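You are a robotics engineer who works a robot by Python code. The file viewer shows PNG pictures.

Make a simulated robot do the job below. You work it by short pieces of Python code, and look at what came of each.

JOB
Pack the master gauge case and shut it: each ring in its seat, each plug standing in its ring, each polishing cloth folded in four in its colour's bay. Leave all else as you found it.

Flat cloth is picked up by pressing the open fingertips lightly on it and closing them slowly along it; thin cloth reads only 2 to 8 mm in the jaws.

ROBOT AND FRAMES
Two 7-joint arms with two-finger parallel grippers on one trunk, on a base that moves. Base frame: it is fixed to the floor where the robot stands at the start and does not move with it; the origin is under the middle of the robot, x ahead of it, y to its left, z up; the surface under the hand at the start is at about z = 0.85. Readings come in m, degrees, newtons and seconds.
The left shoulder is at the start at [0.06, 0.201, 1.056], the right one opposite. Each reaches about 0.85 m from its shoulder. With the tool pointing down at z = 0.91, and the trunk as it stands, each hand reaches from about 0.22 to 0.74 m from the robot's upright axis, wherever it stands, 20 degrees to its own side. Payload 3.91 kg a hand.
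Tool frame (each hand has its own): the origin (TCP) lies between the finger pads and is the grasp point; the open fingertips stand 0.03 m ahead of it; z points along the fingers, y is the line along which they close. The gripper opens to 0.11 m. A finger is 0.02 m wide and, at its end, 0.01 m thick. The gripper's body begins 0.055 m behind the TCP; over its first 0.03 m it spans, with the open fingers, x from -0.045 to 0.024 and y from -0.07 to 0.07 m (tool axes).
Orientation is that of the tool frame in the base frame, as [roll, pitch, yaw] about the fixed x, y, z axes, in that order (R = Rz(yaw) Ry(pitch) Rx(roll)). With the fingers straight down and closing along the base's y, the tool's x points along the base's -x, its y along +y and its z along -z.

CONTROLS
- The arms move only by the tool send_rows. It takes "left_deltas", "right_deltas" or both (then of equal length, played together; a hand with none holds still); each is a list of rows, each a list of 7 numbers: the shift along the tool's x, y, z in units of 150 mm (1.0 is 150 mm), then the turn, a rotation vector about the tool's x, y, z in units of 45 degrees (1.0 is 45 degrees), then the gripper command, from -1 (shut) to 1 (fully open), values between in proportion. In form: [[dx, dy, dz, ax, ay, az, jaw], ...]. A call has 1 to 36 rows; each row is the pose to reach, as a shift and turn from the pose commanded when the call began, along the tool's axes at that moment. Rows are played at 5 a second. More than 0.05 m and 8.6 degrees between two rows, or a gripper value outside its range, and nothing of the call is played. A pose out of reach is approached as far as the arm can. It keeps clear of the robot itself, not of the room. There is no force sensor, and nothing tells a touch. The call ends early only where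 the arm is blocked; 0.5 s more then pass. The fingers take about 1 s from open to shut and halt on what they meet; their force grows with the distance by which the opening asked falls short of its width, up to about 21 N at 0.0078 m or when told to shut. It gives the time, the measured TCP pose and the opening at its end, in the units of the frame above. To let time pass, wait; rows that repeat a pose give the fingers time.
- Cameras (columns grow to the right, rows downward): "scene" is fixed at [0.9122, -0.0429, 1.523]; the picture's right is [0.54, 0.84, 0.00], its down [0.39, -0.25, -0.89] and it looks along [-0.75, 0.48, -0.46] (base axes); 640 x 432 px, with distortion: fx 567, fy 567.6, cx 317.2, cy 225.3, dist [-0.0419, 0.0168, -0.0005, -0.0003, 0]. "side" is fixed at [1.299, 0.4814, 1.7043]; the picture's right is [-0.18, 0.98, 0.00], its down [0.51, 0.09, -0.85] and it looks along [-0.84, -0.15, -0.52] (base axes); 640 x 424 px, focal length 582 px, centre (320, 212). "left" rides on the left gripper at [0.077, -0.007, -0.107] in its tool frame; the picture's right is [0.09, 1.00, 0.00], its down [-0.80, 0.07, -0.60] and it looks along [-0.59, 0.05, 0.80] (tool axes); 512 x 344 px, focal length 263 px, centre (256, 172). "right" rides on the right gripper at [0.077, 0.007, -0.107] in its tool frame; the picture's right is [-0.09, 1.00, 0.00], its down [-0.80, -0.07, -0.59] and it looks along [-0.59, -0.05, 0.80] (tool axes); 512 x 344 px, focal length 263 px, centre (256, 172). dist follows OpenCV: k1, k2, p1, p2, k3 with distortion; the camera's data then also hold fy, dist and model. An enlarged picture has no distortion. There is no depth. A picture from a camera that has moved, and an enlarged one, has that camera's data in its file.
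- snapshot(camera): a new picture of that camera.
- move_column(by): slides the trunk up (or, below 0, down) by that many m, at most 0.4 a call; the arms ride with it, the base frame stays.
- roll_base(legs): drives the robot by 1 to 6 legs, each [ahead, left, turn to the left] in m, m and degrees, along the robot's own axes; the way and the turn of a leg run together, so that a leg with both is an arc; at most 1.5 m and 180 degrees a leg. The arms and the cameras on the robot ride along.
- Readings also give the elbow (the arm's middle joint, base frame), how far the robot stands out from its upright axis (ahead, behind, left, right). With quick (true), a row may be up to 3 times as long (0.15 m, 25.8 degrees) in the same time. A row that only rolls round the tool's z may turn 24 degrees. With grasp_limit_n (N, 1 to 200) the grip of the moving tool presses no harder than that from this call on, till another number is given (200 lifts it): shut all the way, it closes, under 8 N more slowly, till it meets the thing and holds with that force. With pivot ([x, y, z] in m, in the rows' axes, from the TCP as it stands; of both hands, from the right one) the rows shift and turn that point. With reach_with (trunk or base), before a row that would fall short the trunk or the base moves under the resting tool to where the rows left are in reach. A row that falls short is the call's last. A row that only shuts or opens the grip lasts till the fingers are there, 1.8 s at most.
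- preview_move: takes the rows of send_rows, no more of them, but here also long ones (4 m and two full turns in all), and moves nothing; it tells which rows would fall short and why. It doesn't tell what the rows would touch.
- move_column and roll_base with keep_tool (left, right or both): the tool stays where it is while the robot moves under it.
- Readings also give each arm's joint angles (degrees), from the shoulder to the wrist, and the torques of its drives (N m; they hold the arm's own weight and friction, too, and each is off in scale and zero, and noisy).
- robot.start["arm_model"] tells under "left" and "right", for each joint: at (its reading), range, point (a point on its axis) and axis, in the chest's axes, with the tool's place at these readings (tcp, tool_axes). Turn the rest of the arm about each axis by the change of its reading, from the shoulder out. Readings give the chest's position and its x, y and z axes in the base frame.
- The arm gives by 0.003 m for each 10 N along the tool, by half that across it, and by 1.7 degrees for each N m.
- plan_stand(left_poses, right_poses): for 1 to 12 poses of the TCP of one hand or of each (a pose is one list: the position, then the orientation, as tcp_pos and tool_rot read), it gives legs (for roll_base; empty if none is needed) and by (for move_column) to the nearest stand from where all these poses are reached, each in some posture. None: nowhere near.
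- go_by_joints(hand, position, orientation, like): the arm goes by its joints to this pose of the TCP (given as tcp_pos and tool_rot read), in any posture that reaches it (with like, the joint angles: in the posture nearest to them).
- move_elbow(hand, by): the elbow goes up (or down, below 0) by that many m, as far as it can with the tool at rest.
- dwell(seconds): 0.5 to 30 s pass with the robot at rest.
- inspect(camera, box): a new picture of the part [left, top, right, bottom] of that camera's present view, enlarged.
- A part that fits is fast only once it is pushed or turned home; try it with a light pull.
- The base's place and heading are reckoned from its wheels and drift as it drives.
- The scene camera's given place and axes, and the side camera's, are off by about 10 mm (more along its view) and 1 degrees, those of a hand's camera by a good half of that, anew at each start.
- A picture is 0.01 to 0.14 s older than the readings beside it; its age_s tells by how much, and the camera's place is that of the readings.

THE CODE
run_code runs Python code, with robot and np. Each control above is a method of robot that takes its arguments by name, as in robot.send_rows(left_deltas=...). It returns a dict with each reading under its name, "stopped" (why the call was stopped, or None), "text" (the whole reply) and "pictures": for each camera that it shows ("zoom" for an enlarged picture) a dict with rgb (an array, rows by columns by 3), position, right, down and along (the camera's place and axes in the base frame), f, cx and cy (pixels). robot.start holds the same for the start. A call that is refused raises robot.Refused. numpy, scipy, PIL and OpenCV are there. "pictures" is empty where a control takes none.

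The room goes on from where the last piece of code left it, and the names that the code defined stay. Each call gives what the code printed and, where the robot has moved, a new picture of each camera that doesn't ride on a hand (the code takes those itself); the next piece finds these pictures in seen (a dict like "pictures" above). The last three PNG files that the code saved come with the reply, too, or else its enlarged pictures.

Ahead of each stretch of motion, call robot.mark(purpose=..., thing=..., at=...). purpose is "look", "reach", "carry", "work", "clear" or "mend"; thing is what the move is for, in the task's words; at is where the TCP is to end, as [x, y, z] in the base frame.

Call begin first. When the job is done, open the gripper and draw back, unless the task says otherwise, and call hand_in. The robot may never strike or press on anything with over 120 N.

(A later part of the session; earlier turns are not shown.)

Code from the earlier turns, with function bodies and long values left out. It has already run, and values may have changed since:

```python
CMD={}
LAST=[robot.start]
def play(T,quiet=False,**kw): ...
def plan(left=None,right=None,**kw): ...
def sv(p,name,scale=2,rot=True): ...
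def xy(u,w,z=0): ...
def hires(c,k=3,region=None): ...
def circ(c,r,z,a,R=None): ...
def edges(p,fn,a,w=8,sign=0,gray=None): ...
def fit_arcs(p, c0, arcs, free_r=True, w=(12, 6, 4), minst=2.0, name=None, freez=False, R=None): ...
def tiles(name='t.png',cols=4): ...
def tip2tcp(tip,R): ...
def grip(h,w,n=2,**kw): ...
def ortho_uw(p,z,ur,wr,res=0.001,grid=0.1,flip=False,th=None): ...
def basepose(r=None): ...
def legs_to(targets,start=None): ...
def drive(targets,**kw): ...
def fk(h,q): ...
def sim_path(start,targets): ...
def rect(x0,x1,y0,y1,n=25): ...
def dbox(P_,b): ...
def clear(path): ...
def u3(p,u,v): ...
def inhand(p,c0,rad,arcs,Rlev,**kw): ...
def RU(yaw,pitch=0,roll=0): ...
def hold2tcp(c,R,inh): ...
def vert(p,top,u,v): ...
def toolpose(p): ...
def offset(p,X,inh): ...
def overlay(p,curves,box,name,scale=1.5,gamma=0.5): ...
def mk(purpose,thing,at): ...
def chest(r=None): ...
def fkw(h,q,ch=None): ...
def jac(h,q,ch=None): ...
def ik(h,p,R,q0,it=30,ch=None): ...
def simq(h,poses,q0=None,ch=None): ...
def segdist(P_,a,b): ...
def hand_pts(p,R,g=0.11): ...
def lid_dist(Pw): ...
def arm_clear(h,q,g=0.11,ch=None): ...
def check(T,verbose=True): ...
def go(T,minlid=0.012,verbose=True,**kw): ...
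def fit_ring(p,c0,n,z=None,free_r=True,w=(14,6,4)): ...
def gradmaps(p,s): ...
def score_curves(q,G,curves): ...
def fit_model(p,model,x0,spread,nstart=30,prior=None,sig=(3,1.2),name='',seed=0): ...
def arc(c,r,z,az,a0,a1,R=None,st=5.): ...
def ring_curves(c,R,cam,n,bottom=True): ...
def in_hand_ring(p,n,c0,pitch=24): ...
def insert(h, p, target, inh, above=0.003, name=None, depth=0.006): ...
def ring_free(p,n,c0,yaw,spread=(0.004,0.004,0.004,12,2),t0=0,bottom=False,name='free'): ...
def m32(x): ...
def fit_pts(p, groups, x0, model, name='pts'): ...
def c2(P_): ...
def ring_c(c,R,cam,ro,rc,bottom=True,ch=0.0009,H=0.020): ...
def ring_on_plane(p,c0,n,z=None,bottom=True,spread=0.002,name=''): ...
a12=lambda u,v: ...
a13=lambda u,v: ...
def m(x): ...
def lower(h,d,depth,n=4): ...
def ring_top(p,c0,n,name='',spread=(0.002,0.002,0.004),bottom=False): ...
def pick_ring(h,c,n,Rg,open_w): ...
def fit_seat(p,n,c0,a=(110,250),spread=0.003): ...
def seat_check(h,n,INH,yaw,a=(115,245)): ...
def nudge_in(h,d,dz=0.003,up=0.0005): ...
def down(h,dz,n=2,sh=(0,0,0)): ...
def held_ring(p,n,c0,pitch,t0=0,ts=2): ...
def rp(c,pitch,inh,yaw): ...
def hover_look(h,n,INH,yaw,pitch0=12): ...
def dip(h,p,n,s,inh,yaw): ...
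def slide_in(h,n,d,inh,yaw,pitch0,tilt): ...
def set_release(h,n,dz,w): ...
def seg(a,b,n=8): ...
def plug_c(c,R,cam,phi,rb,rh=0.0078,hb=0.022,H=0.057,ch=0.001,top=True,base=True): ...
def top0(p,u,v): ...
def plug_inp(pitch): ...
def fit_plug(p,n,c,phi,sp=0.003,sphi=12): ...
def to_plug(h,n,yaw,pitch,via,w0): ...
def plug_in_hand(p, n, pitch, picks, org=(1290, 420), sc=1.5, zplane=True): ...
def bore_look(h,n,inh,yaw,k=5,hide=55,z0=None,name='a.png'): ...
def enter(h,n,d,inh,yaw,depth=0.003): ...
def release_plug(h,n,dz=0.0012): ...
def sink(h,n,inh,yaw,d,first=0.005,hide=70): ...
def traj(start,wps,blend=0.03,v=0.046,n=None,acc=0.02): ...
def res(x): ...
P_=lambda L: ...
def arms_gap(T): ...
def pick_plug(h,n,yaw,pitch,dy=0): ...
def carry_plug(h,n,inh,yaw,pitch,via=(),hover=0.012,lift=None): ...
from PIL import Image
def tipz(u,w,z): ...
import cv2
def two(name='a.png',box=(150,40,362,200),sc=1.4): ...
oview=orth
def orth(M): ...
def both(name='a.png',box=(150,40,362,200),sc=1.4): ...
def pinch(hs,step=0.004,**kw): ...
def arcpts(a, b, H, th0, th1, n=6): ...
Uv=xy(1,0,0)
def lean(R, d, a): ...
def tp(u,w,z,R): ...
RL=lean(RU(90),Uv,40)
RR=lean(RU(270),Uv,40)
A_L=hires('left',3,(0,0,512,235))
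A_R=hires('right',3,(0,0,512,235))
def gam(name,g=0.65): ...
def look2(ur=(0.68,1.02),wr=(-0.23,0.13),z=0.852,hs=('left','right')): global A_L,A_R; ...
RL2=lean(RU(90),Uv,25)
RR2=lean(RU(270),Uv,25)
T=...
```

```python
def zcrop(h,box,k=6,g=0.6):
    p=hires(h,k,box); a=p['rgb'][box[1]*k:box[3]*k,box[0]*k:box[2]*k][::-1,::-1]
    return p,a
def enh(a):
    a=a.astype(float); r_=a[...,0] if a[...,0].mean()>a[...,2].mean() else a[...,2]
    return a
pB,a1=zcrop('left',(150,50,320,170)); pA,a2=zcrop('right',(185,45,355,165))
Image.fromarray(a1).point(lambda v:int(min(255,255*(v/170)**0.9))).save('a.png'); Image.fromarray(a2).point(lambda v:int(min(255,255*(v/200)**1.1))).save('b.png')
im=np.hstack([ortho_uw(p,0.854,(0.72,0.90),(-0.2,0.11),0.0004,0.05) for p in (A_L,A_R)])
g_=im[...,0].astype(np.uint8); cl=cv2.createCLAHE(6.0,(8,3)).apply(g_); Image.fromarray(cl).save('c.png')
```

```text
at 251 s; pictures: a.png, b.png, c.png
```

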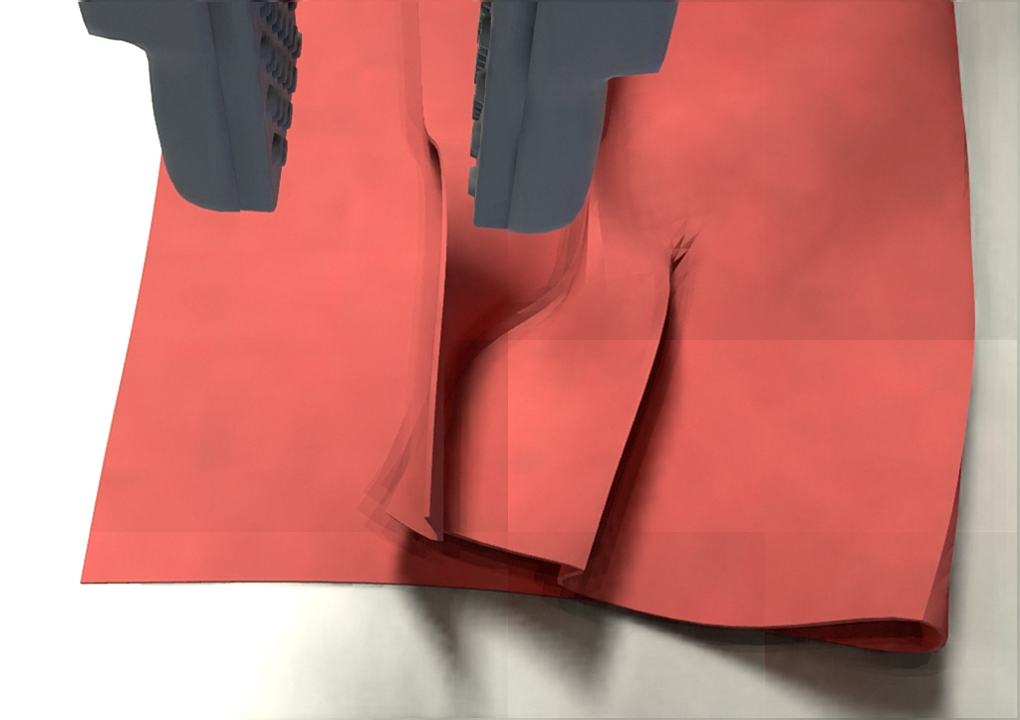

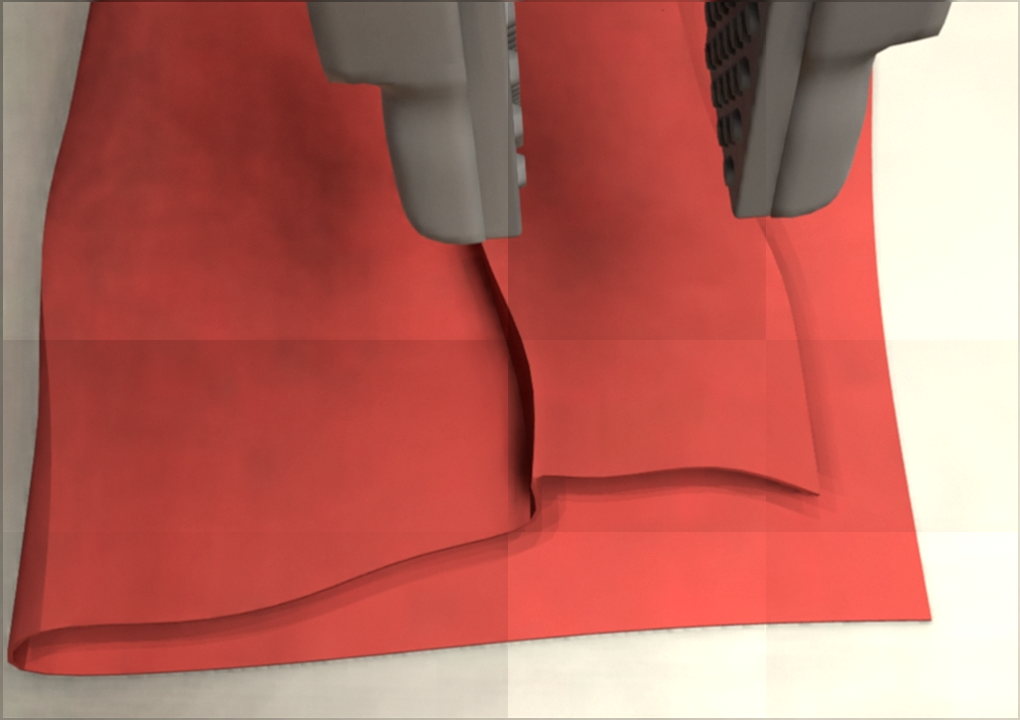

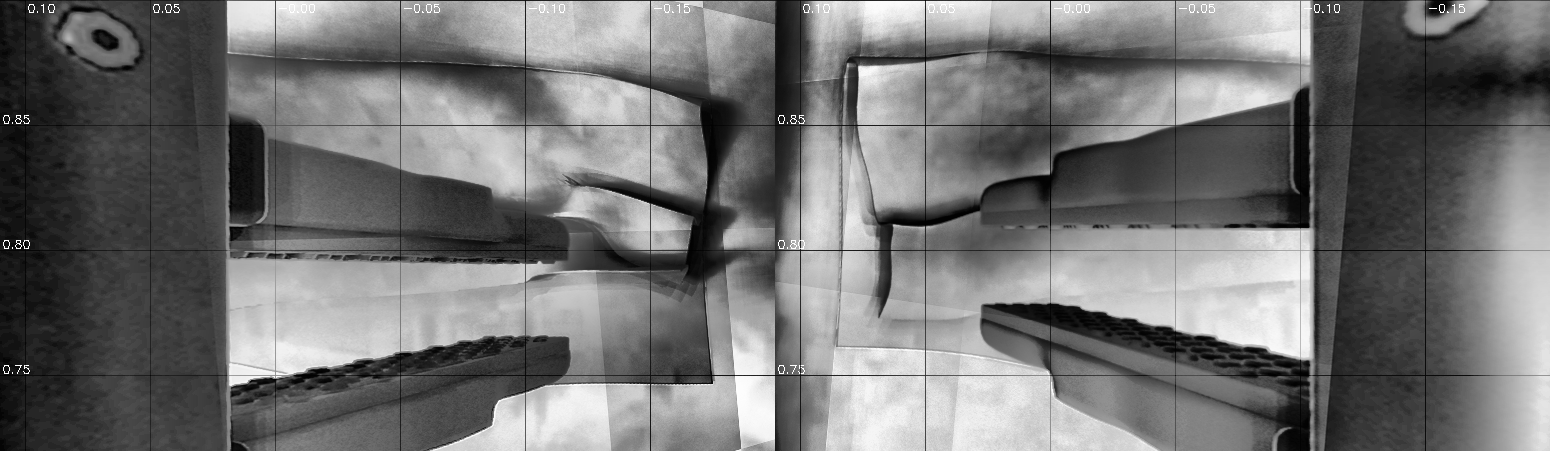

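```python
mk('work','red polishing cloth',xy(0.812,0.035,0.882))
T=plan(left=[(xy(0.818,-0.130,0.94),RU(90),0.032,0.7)],right=[(xy(0.812,0.035,0.94),RU(270),0.032,0.7)])
r=go(T,verbose=False)
def clahe_view(ps,z,ur,wr,res=0.0004,name='a.png',ch=0,clip=5.0):
    im=np.hstack([ortho_uw(p,z-(0.0015 if p['cam']=='left' else 0),ur,wr,res,0.05) for p in ps])
    lab=cv2.cvtColor(im.astype(np.uint8),cv2.COLOR_RGB2LAB); lab[...,0]=cv2.createCLAHE(clip,(4*len(ps),3)).apply(lab[...,0]); Image.fromarray(cv2.cvtColor(lab,cv2.COLOR_LAB2RGB)).save(name)
look2()
clahe_view([A_L,A_R],0.855,(0.72,0.90),(-0.2,0.11))
```

```text
t=252.6 stopped=None
 left pos [0.8062, 0.185, 0.9405] rot [-179.9, 0.3, -67.9] gap 0.0318 err_mm [-0.9 -0.9  0.5] 0.3deg q [-4.4, 34.7, 20.5, 105.7, -36.9, 55.7, -41.2]
 right pos [0.7403, 0.3357, 0.9393] rot [-180.0, -0.1, 112.1] gap 0.0323 err_mm [ 0.5 -0.9 -0.7] 0.1deg q [-12.5, 36.5, 12.7, 102.4, -32.5, 54.9, -46.2]
at 253 s; pictures: scene, side, b.png, c.png, a.png
```

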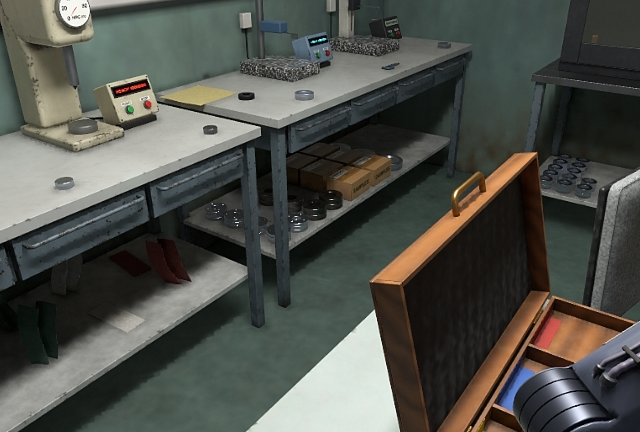

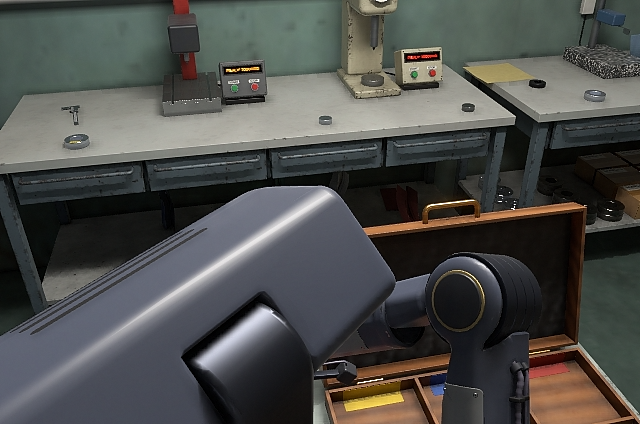

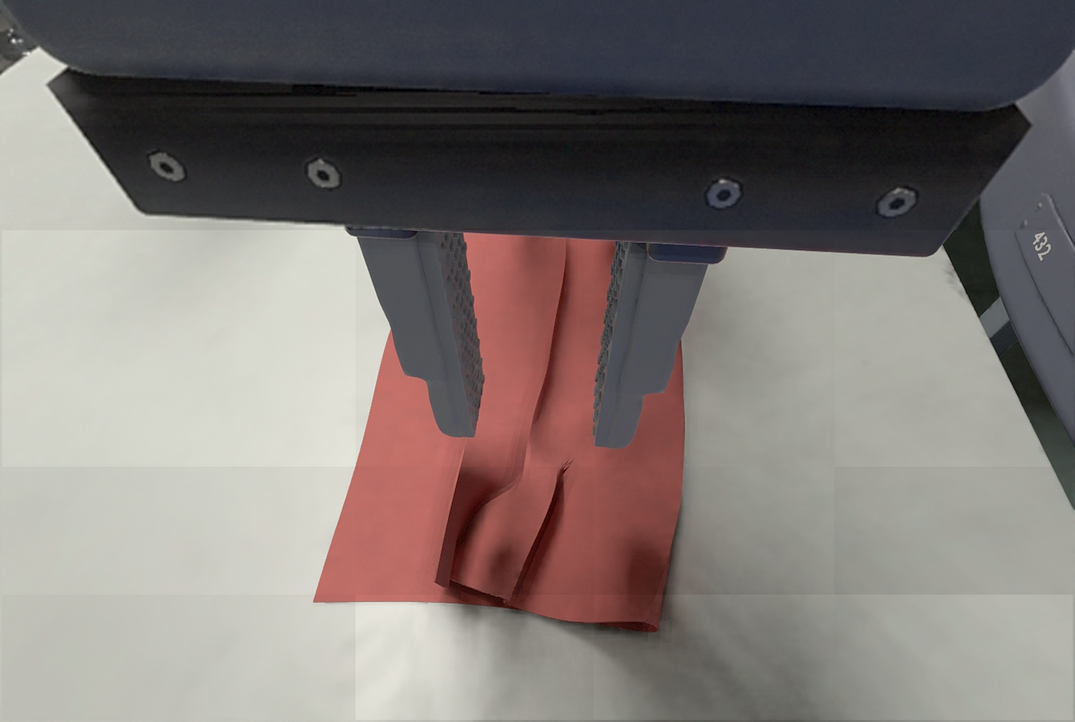

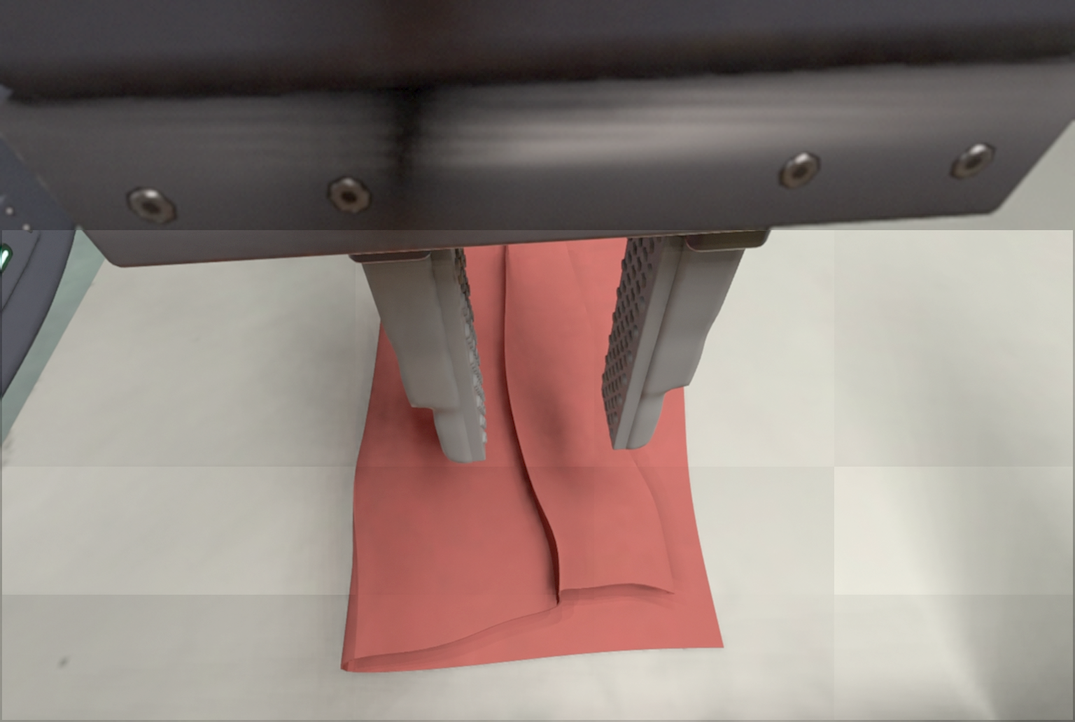

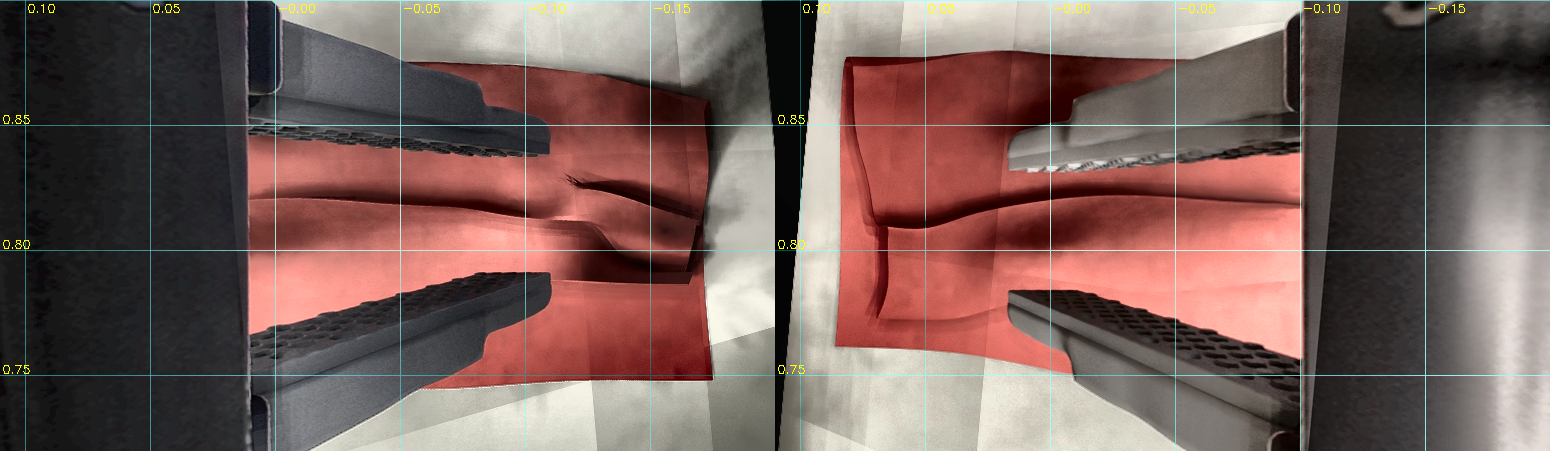

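```python
PLf=xy(0.818,-0.124,0.8826); PRt=xy(0.812,0.028,0.8826)
T=plan(left=[(PLf+[0,0,0.014],RU(90),0.032,0.6),(PLf,RU(90),0.032,0.12)],right=[(PRt+[0,0,0.014],RU(270),0.032,0.6),(PRt,RU(270),0.032,0.12)],blend=0.005)
print(arms_gap(T))
tq0={h:np.array(LAST[0][h+'_joint torques']) for h in ('left','right')}
r=go(T,verbose=False)
for h in ('left','right'): print(h,tq0[h],r[h+'_joint torques'])
r=play({'left':[(PLf,RU(90),0.032+0.0064*i) for i in range(1,6)],'right':[(PRt,RU(270),0.032+0.0044*i) for i in range(1,6)]})
for h in ('left','right'): print(h,r[h+'_joint torques'])
look2()
clahe_view([A_L,A_R],0.855,(0.72,0.90),(-0.2,0.11))
```

```text
0.04210874581743528
t=254.2 stopped=None
 left pos [0.8046, 0.1908, 0.8824] rot [-179.8, 0.3, -67.9] gap 0.0318 err_mm [-0.3 -0.7 -0.2] 0.4deg q [-5.4, 41.9, 16.5, 107.3, -42.1, 47.4, -36.8]
 right pos [0.7428, 0.3292, 0.8836] rot [-180.0, 0.0, 112.1] gap 0.0323 err_mm [ 0.4 -0.9  1. ] 0.1deg q [-13.0, 43.6, 9.6, 104.1, -36.5, 46.4, -42.4]
left [-4.16 -7.45  3.8  -3.35 -0.04 -0.01 -0.01] [-4.88, -8.92, 3.77, -2.75, -0.13, -0.04, 0.02]
right [ -4.4  -10.56   3.31  -4.07   0.08  -0.2   -0.05] [-4.83, -11.76, 3.18, -2.91, -0.03, -0.17, 0.01]
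t=271.0 stopped=None
 left pos [0.8048, 0.1909, 0.8826] rot [-179.9, 0.1, -67.8] gap 0.0637 err_mm [-0.1 -0.6  0. ] 0.2deg q [-5.7, 41.9, 16.3, 107.3, -42.3, 47.5, -36.5]
 right pos [0.7426, 0.3285, 0.8828] rot [-179.9, 0.2, 112.1] gap 0.0542 err_mm [ 0.2 -1.6  0.2] 0.2deg q [-12.9, 43.5, 9.7, 104.1, -36.5, 46.2, -42.4]
left [-4.38, -8.59, 3.73, -2.81, -0.06, 0.02, 0.0]
right [-5.17, -11.49, 3.24, -3.09, 0.01, -0.18, -0.01]
at 271 s; pictures: scene, side, b.png, c.png, a.png
```

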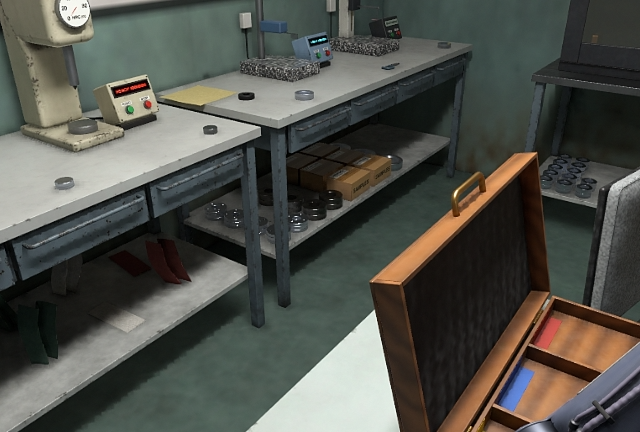

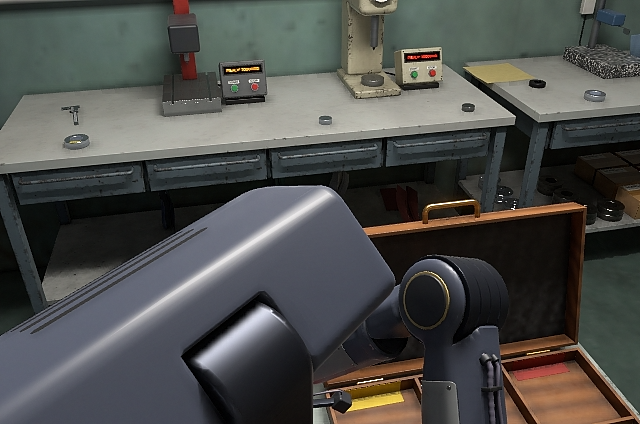

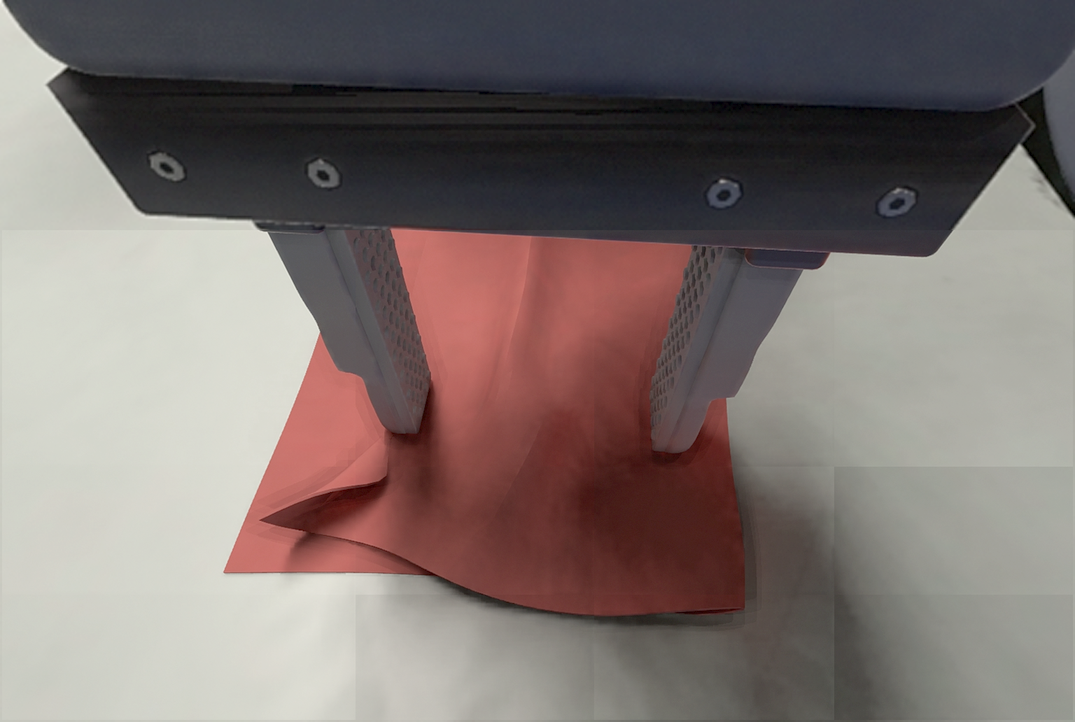

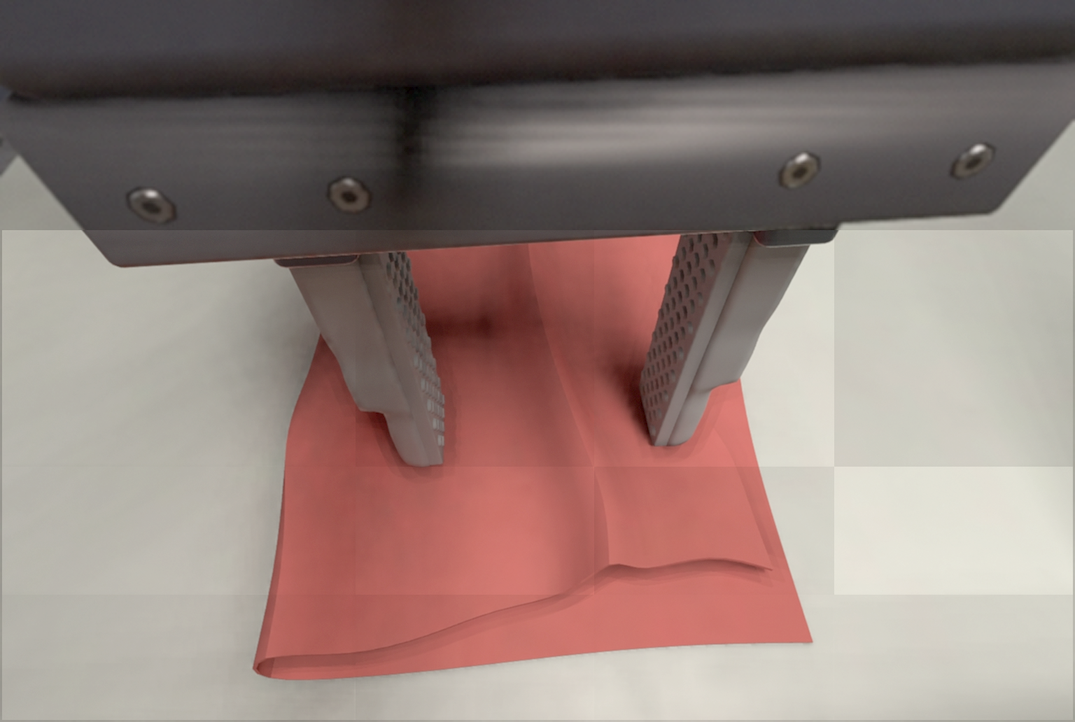

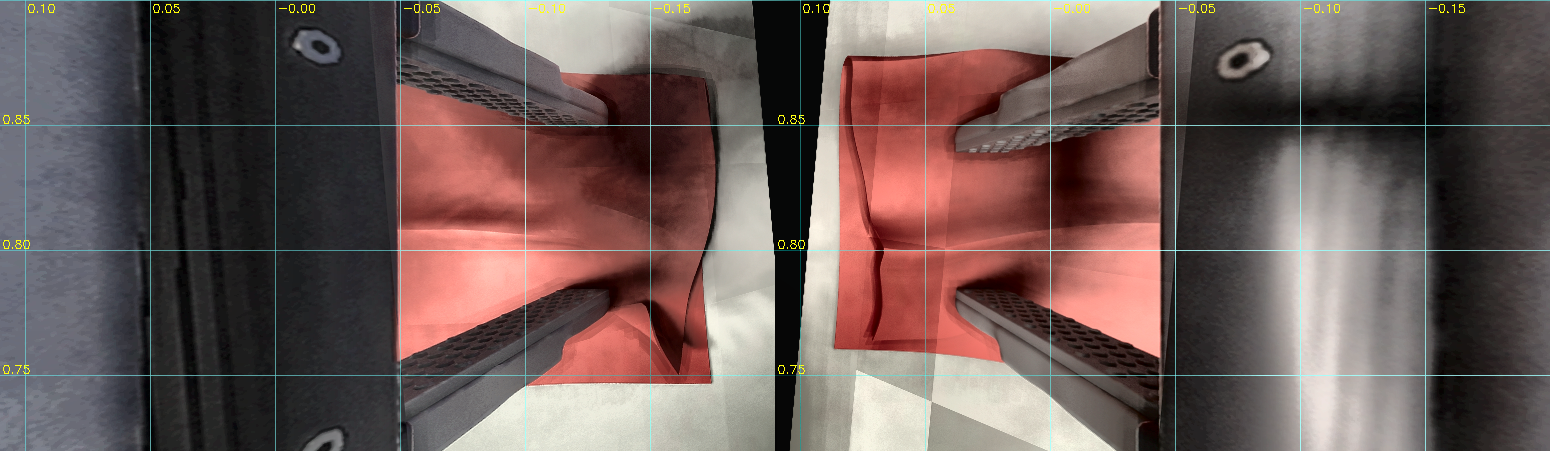

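```python
pl,Rl,gl=CMD['left']; pr,Rr_,gr=CMD['right']
mk('reach','red polishing cloth',xy(0.812,-0.058,0.882))
T=plan(left=[(pl+[0,0,0.03],Rl,gl,0.6),(xy(0.815,-0.25,0.955),RU(90,12),0.09),(xy(0.812,-0.34,0.975),RU(90,33),0.09)],
       right=[(pr+[0,0,0.03],Rr_,gr,0.6),(xy(0.812,0.01,0.965),RU(235),0.035),(xy(0.812,-0.058,0.965),RU(180),0.035)],blend=0.02)
print(arms_gap(T))
r=go(T)
look2()
clahe_view([A_L,A_R],0.855,(0.72,0.90),(-0.2,0.11))
```

```text
0.041998995444835895
left end q [  49.   26.   32.   97.   -1.   65. -107.] margins [ 80.  76. 115.  43. 122.  50.  65.] lid 0.214 elbow [ 1.08 -0.45  1.3 ] maxstep 9
right end q [-37.  42.  -5.  92. -16.  58.  41.] margins [ 92.  75. 136.  49. 128.  57. 129.] lid 0.101 elbow [1.01 0.12 1.34] maxstep 8
15 rows: every row is in reach
t=275.1 stopped=None
 left pos [0.8807, -0.011, 0.9733] rot [179.9, 33.0, -68.0] gap 0.0897 err_mm [ 0.5  0.1 -1.7] 0.1deg q [48.1, 24.9, 31.1, 97.5, -0.2, 64.1, -107.7]
 right pos [0.7759, 0.2493, 0.9653] rot [-179.8, -0.1, 22.0] gap 0.0348 err_mm [ 1.3 -1.1  0.3] 0.2deg q [-37.4, 41.9, -5.7, 92.7, -15.5, 57.7, 41.2]
at 275 s; pictures: scene, side, b.png, c.png, a.png
```

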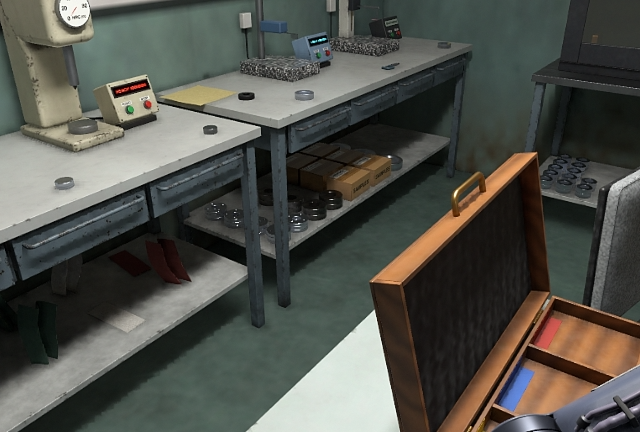

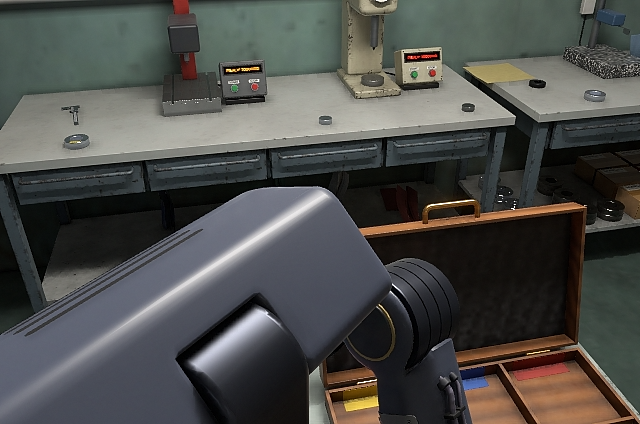

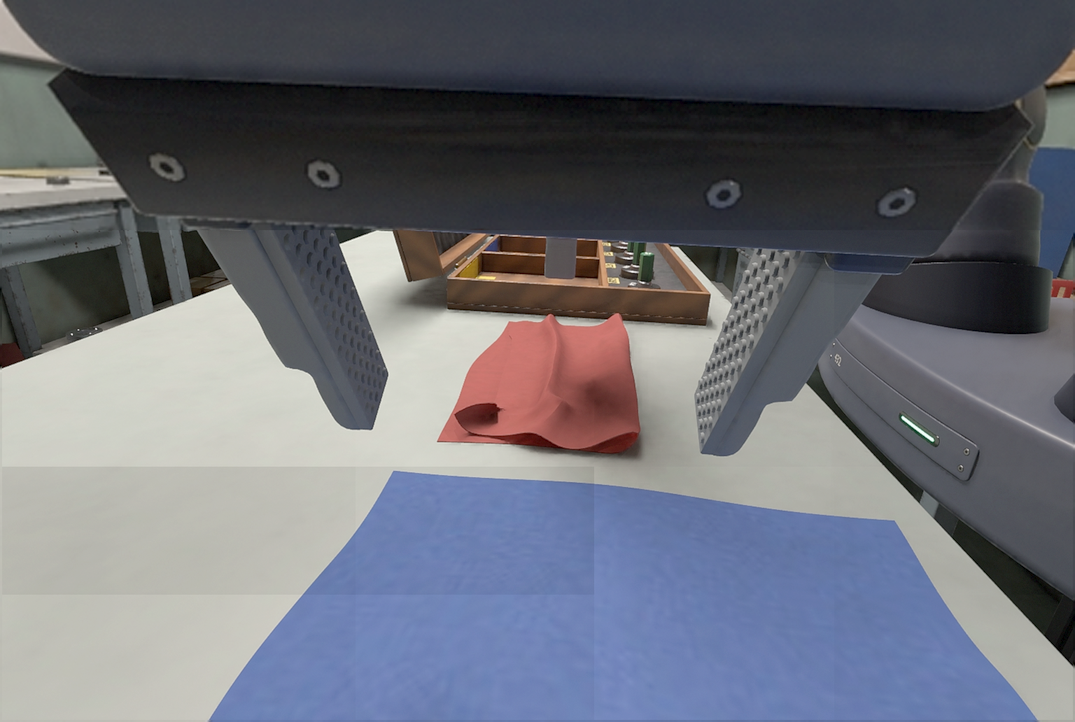

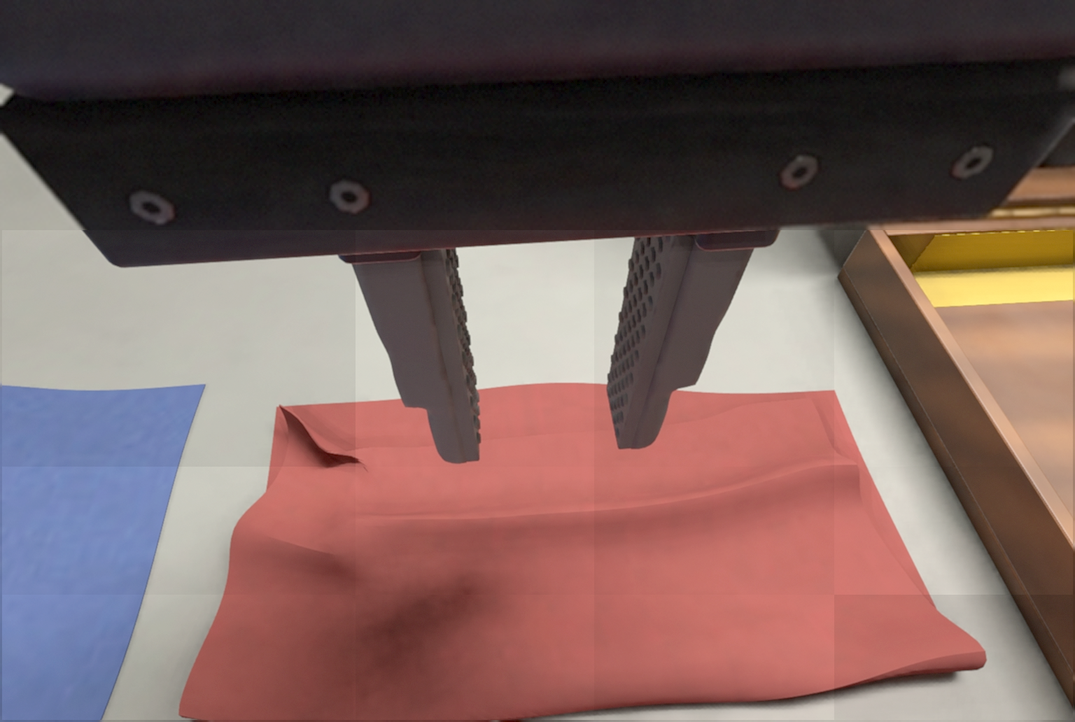

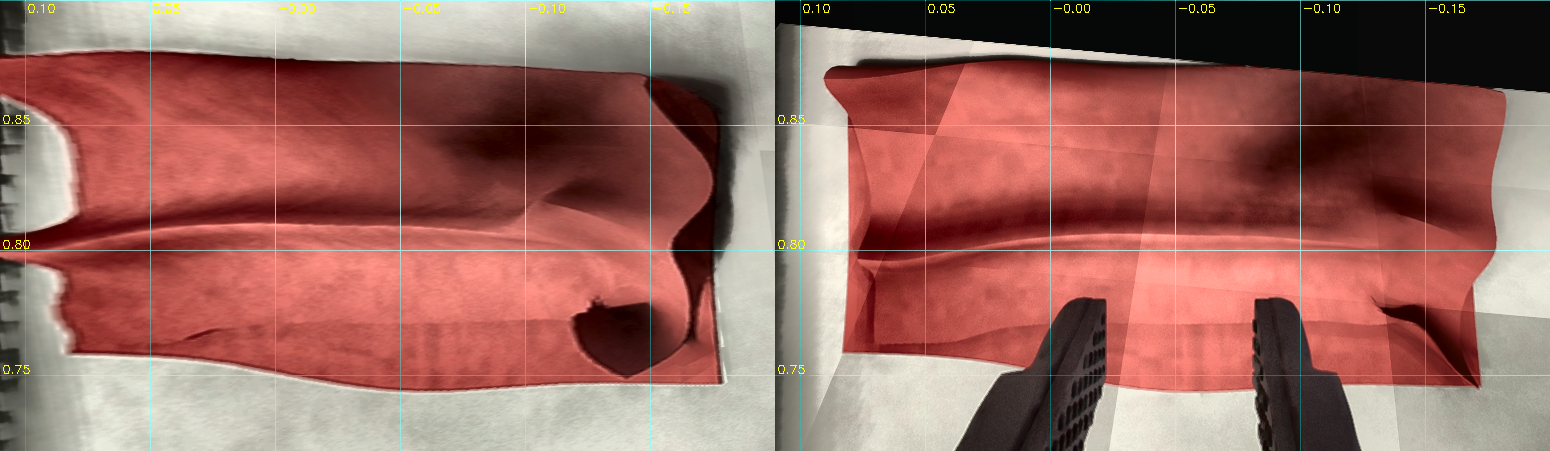

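```python
PRt=xy(0.815,-0.057,0.8803)
tq=np.array(LAST[0]['right_joint torques'])
r=go(plan(right=[(PRt+[0,0,0.016],RU(180),0.035,0.6),(PRt,RU(180),0.035,0.12)],blend=0.005),verbose=False)
print(tq,r['right_joint torques'])
r=pinch(['right'],step=0.005)
look2()
clahe_view([A_L,A_R],0.855,(0.72,0.90),(-0.2,0.11))
```

```text
t=276.8 stopped=None
 right pos [0.777, 0.2517, 0.8814] rot [-179.9, 0.0, 22.0] gap 0.0348 err_mm [-0.  -0.8  1.1] 0.1deg q [-35.3, 50.5, -7.0, 96.6, -17.0, 44.6, 42.3]
[ -4.37 -11.06   1.85  -4.79   0.04  -0.17  -0.03] [-4.76, -10.62, 1.38, -2.32, 0.07, -0.05, 0.02]
t=283.8 stopped=None
 right pos [0.7773, 0.2518, 0.8813] rot [-179.9, 0.1, 22.0] gap 0.0045 err_mm [ 0.3 -0.7  1. ] 0.1deg q [-35.4, 50.4, -7.1, 96.8, -17.1, 44.5, 42.4]
right [-4.24, -10.24, 1.51, -2.55, 0.11, -0.09, -0.01]
at 284 s; pictures: scene, side, b.png, c.png, a.png
```

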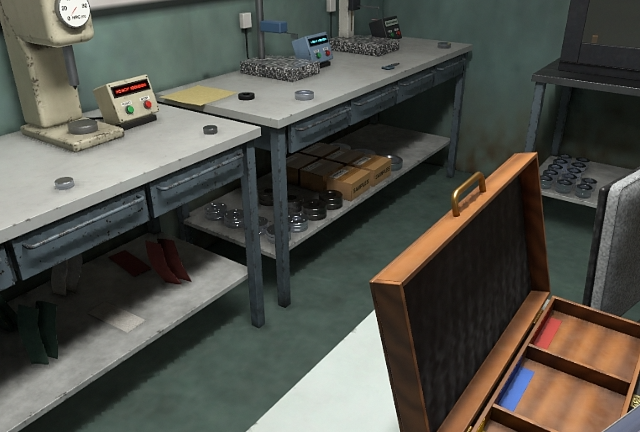

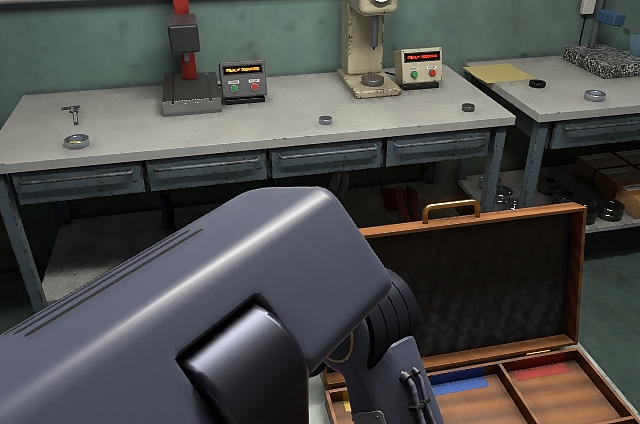

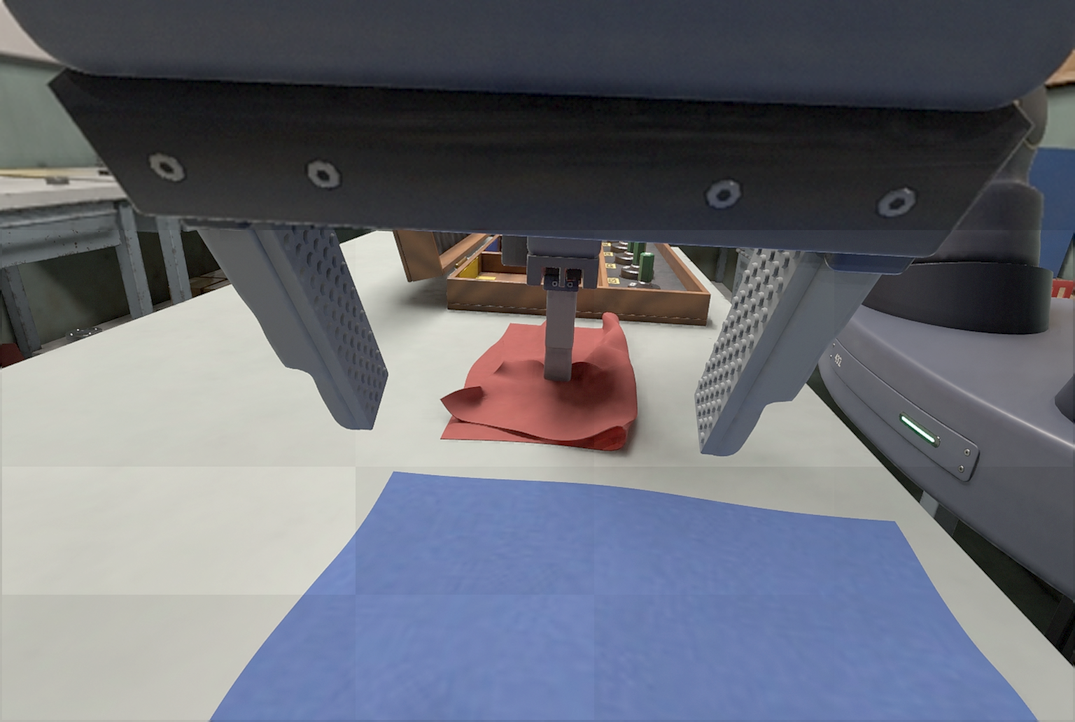

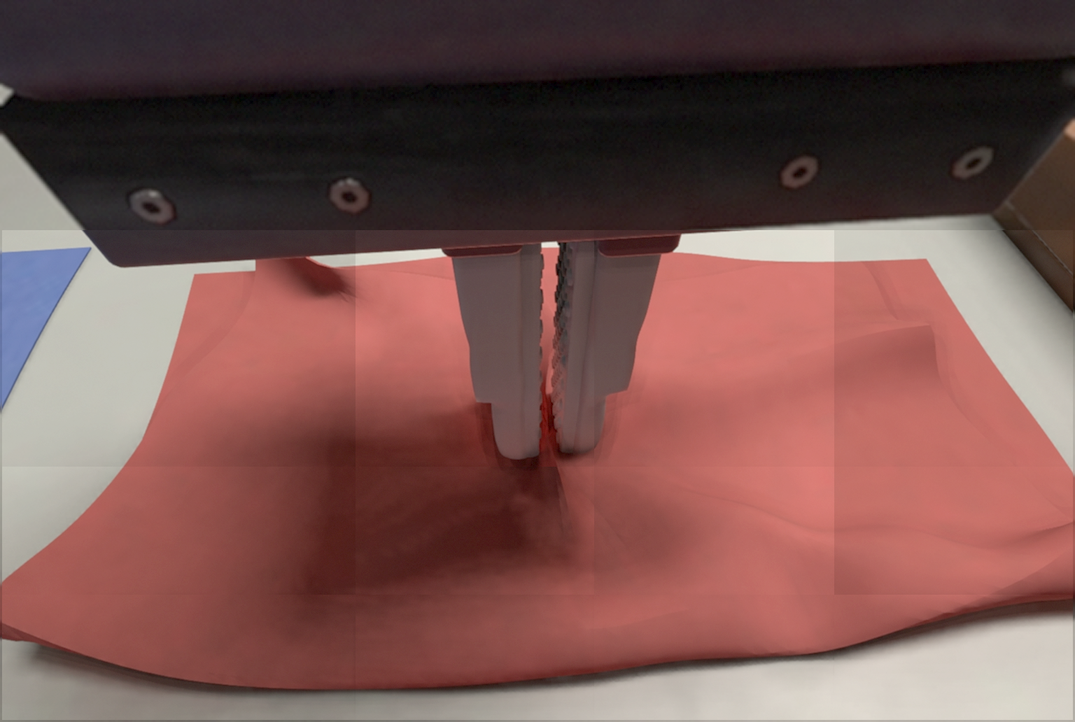

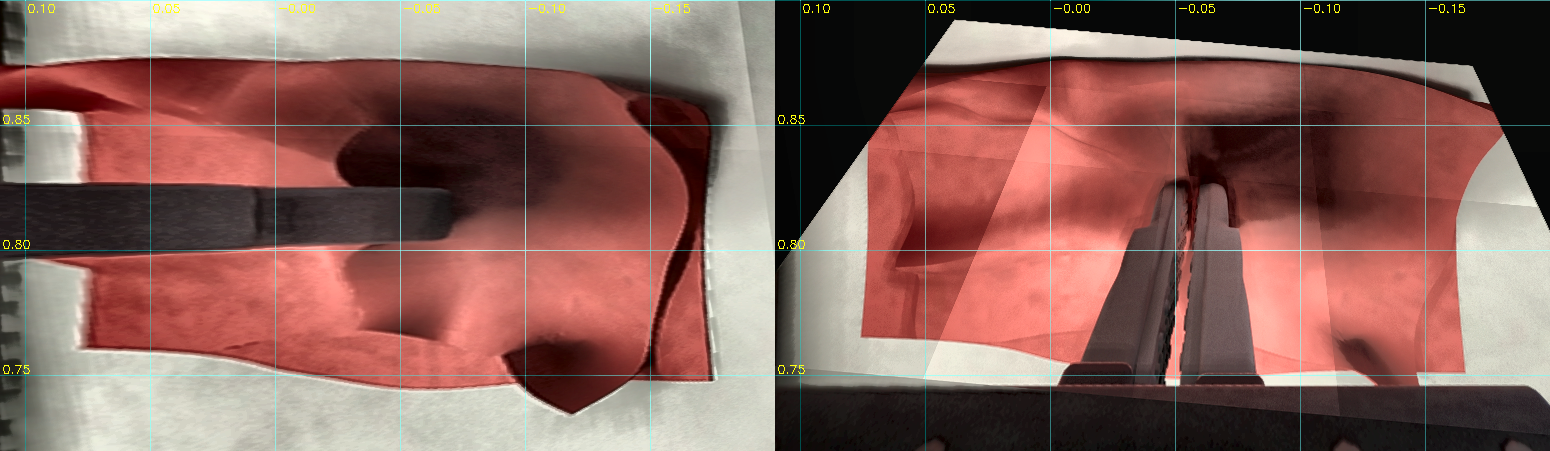

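```python
mk('carry','red polishing cloth',PRt+[0,0,0.025])
r=go(plan(right=[(PRt+[0,0,0.027],RU(180),0.0,0.25)]),verbose=False)
p,a=zcrop('left',(190,120,320,215)); Image.fromarray(a).resize((1170,855),Image.LANCZOS).save('a.png')
A_R=hires('right',3,(0,0,512,235)); sv(A_R,'c.png',0.7,rot=True); gam('c.png')
```

```text
t=285.0 stopped=None
 right pos [0.7785, 0.2522, 0.9076] rot [-179.9, -0.1, 21.9] gap 0.0019 err_mm [ 1.5 -0.3  0.3] 0.2deg q [-36.2, 47.3, -6.7, 96.4, -16.5, 48.4, 42.1]
at 285 s; pictures: scene, side, a.png, c.png
```

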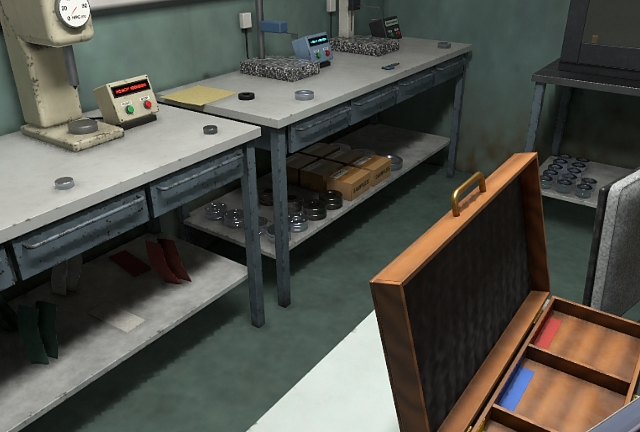

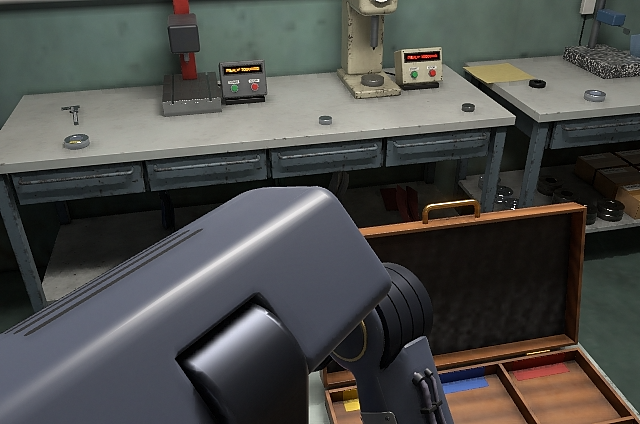

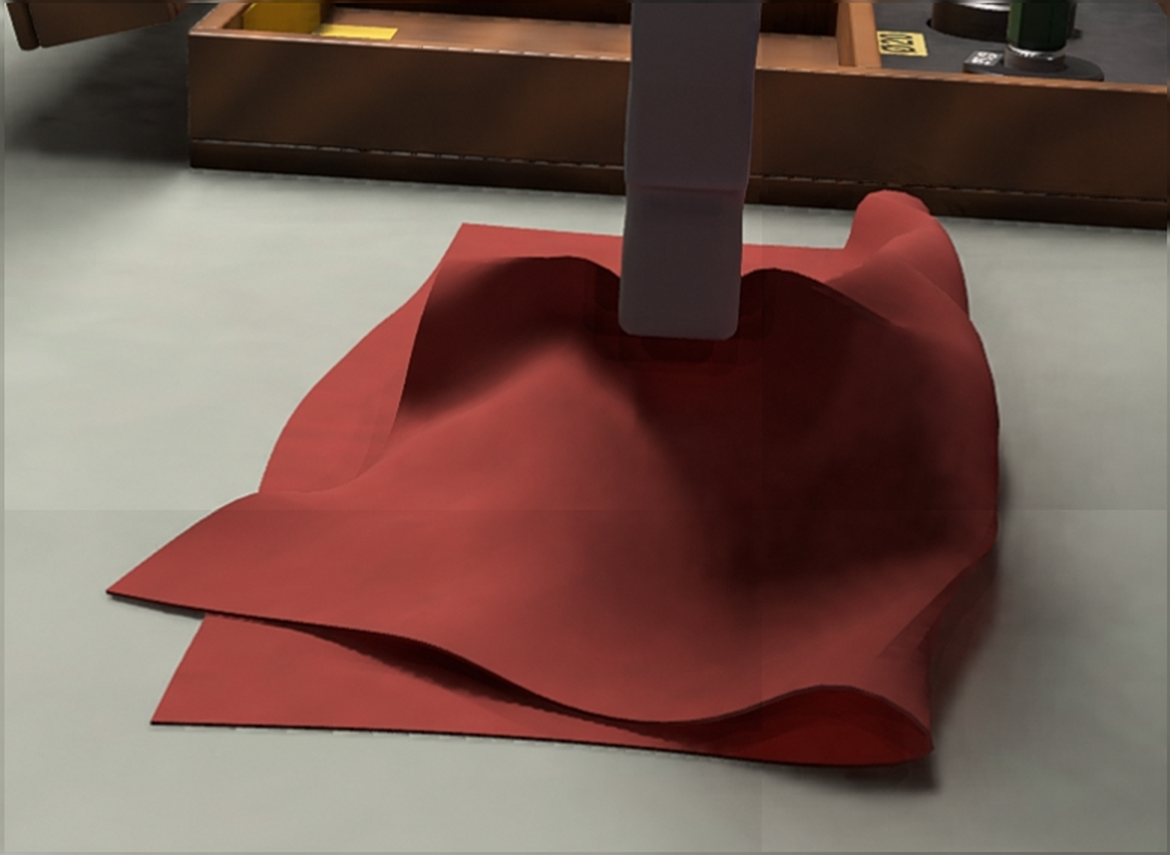

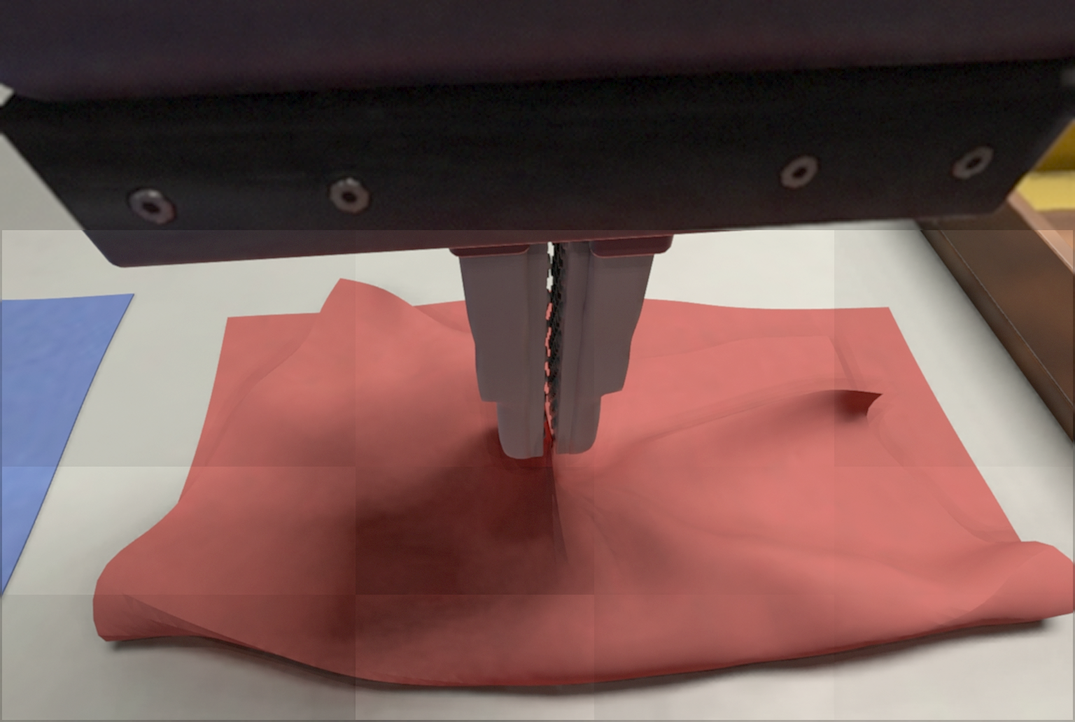

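```python
mk('mend','red polishing cloth',xy(0.812,-0.16,0.94))
P1=xy(0.815,-0.057,0.8825)
r=go(plan(right=[(P1,RU(180),0.0,0.3)]),verbose=False)
r=play({'right':[(P1+[0,0,-0.0002*(i%2)],RU(180),0.008*i) for i in range(1,6)]+[(P1,RU(180),0.04)]})
T=plan(right=[(P1+[0,0,0.04],RU(180),0.04,0.6),(xy(0.812,-0.15,0.955),RU(180),0.04,0.8)],blend=0.02); print(arms_gap(T))
r=go(T,verbose=False)
look2(wr=(-0.26,0.10))
clahe_view([A_L,A_R],0.853,(0.72,0.90),(-0.2,0.11))
```

```text
t=285.9 stopped=None
 right pos [0.7775, 0.2516, 0.8821] rot [-179.9, -0.1, 21.9] gap 0.0019 err_mm [ 0.5 -0.9 -0.4] 0.2deg q [-35.5, 50.4, -7.1, 96.7, -16.9, 44.9, 42.3]
t=288.1 stopped=None
 right pos [0.7772, 0.2528, 0.8824] rot [-179.9, 0.0, 21.9] gap 0.0399 err_mm [ 0.2  0.3 -0.1] 0.1deg q [-35.6, 50.2, -7.2, 97.0, -17.0, 44.6, 42.4]
0.0982937103694112
t=289.7 stopped=None
 right pos [0.811, 0.1652, 0.955] rot [-179.8, 0.0, 21.9] gap 0.0399 err_mm [ 1.9  0.1 -0. ] 0.2deg q [-44.3, 52.6, -4.4, 80.6, -13.4, 61.1, 47.8]
at 290 s; pictures: scene, side, b.png, c.png, a.png
```

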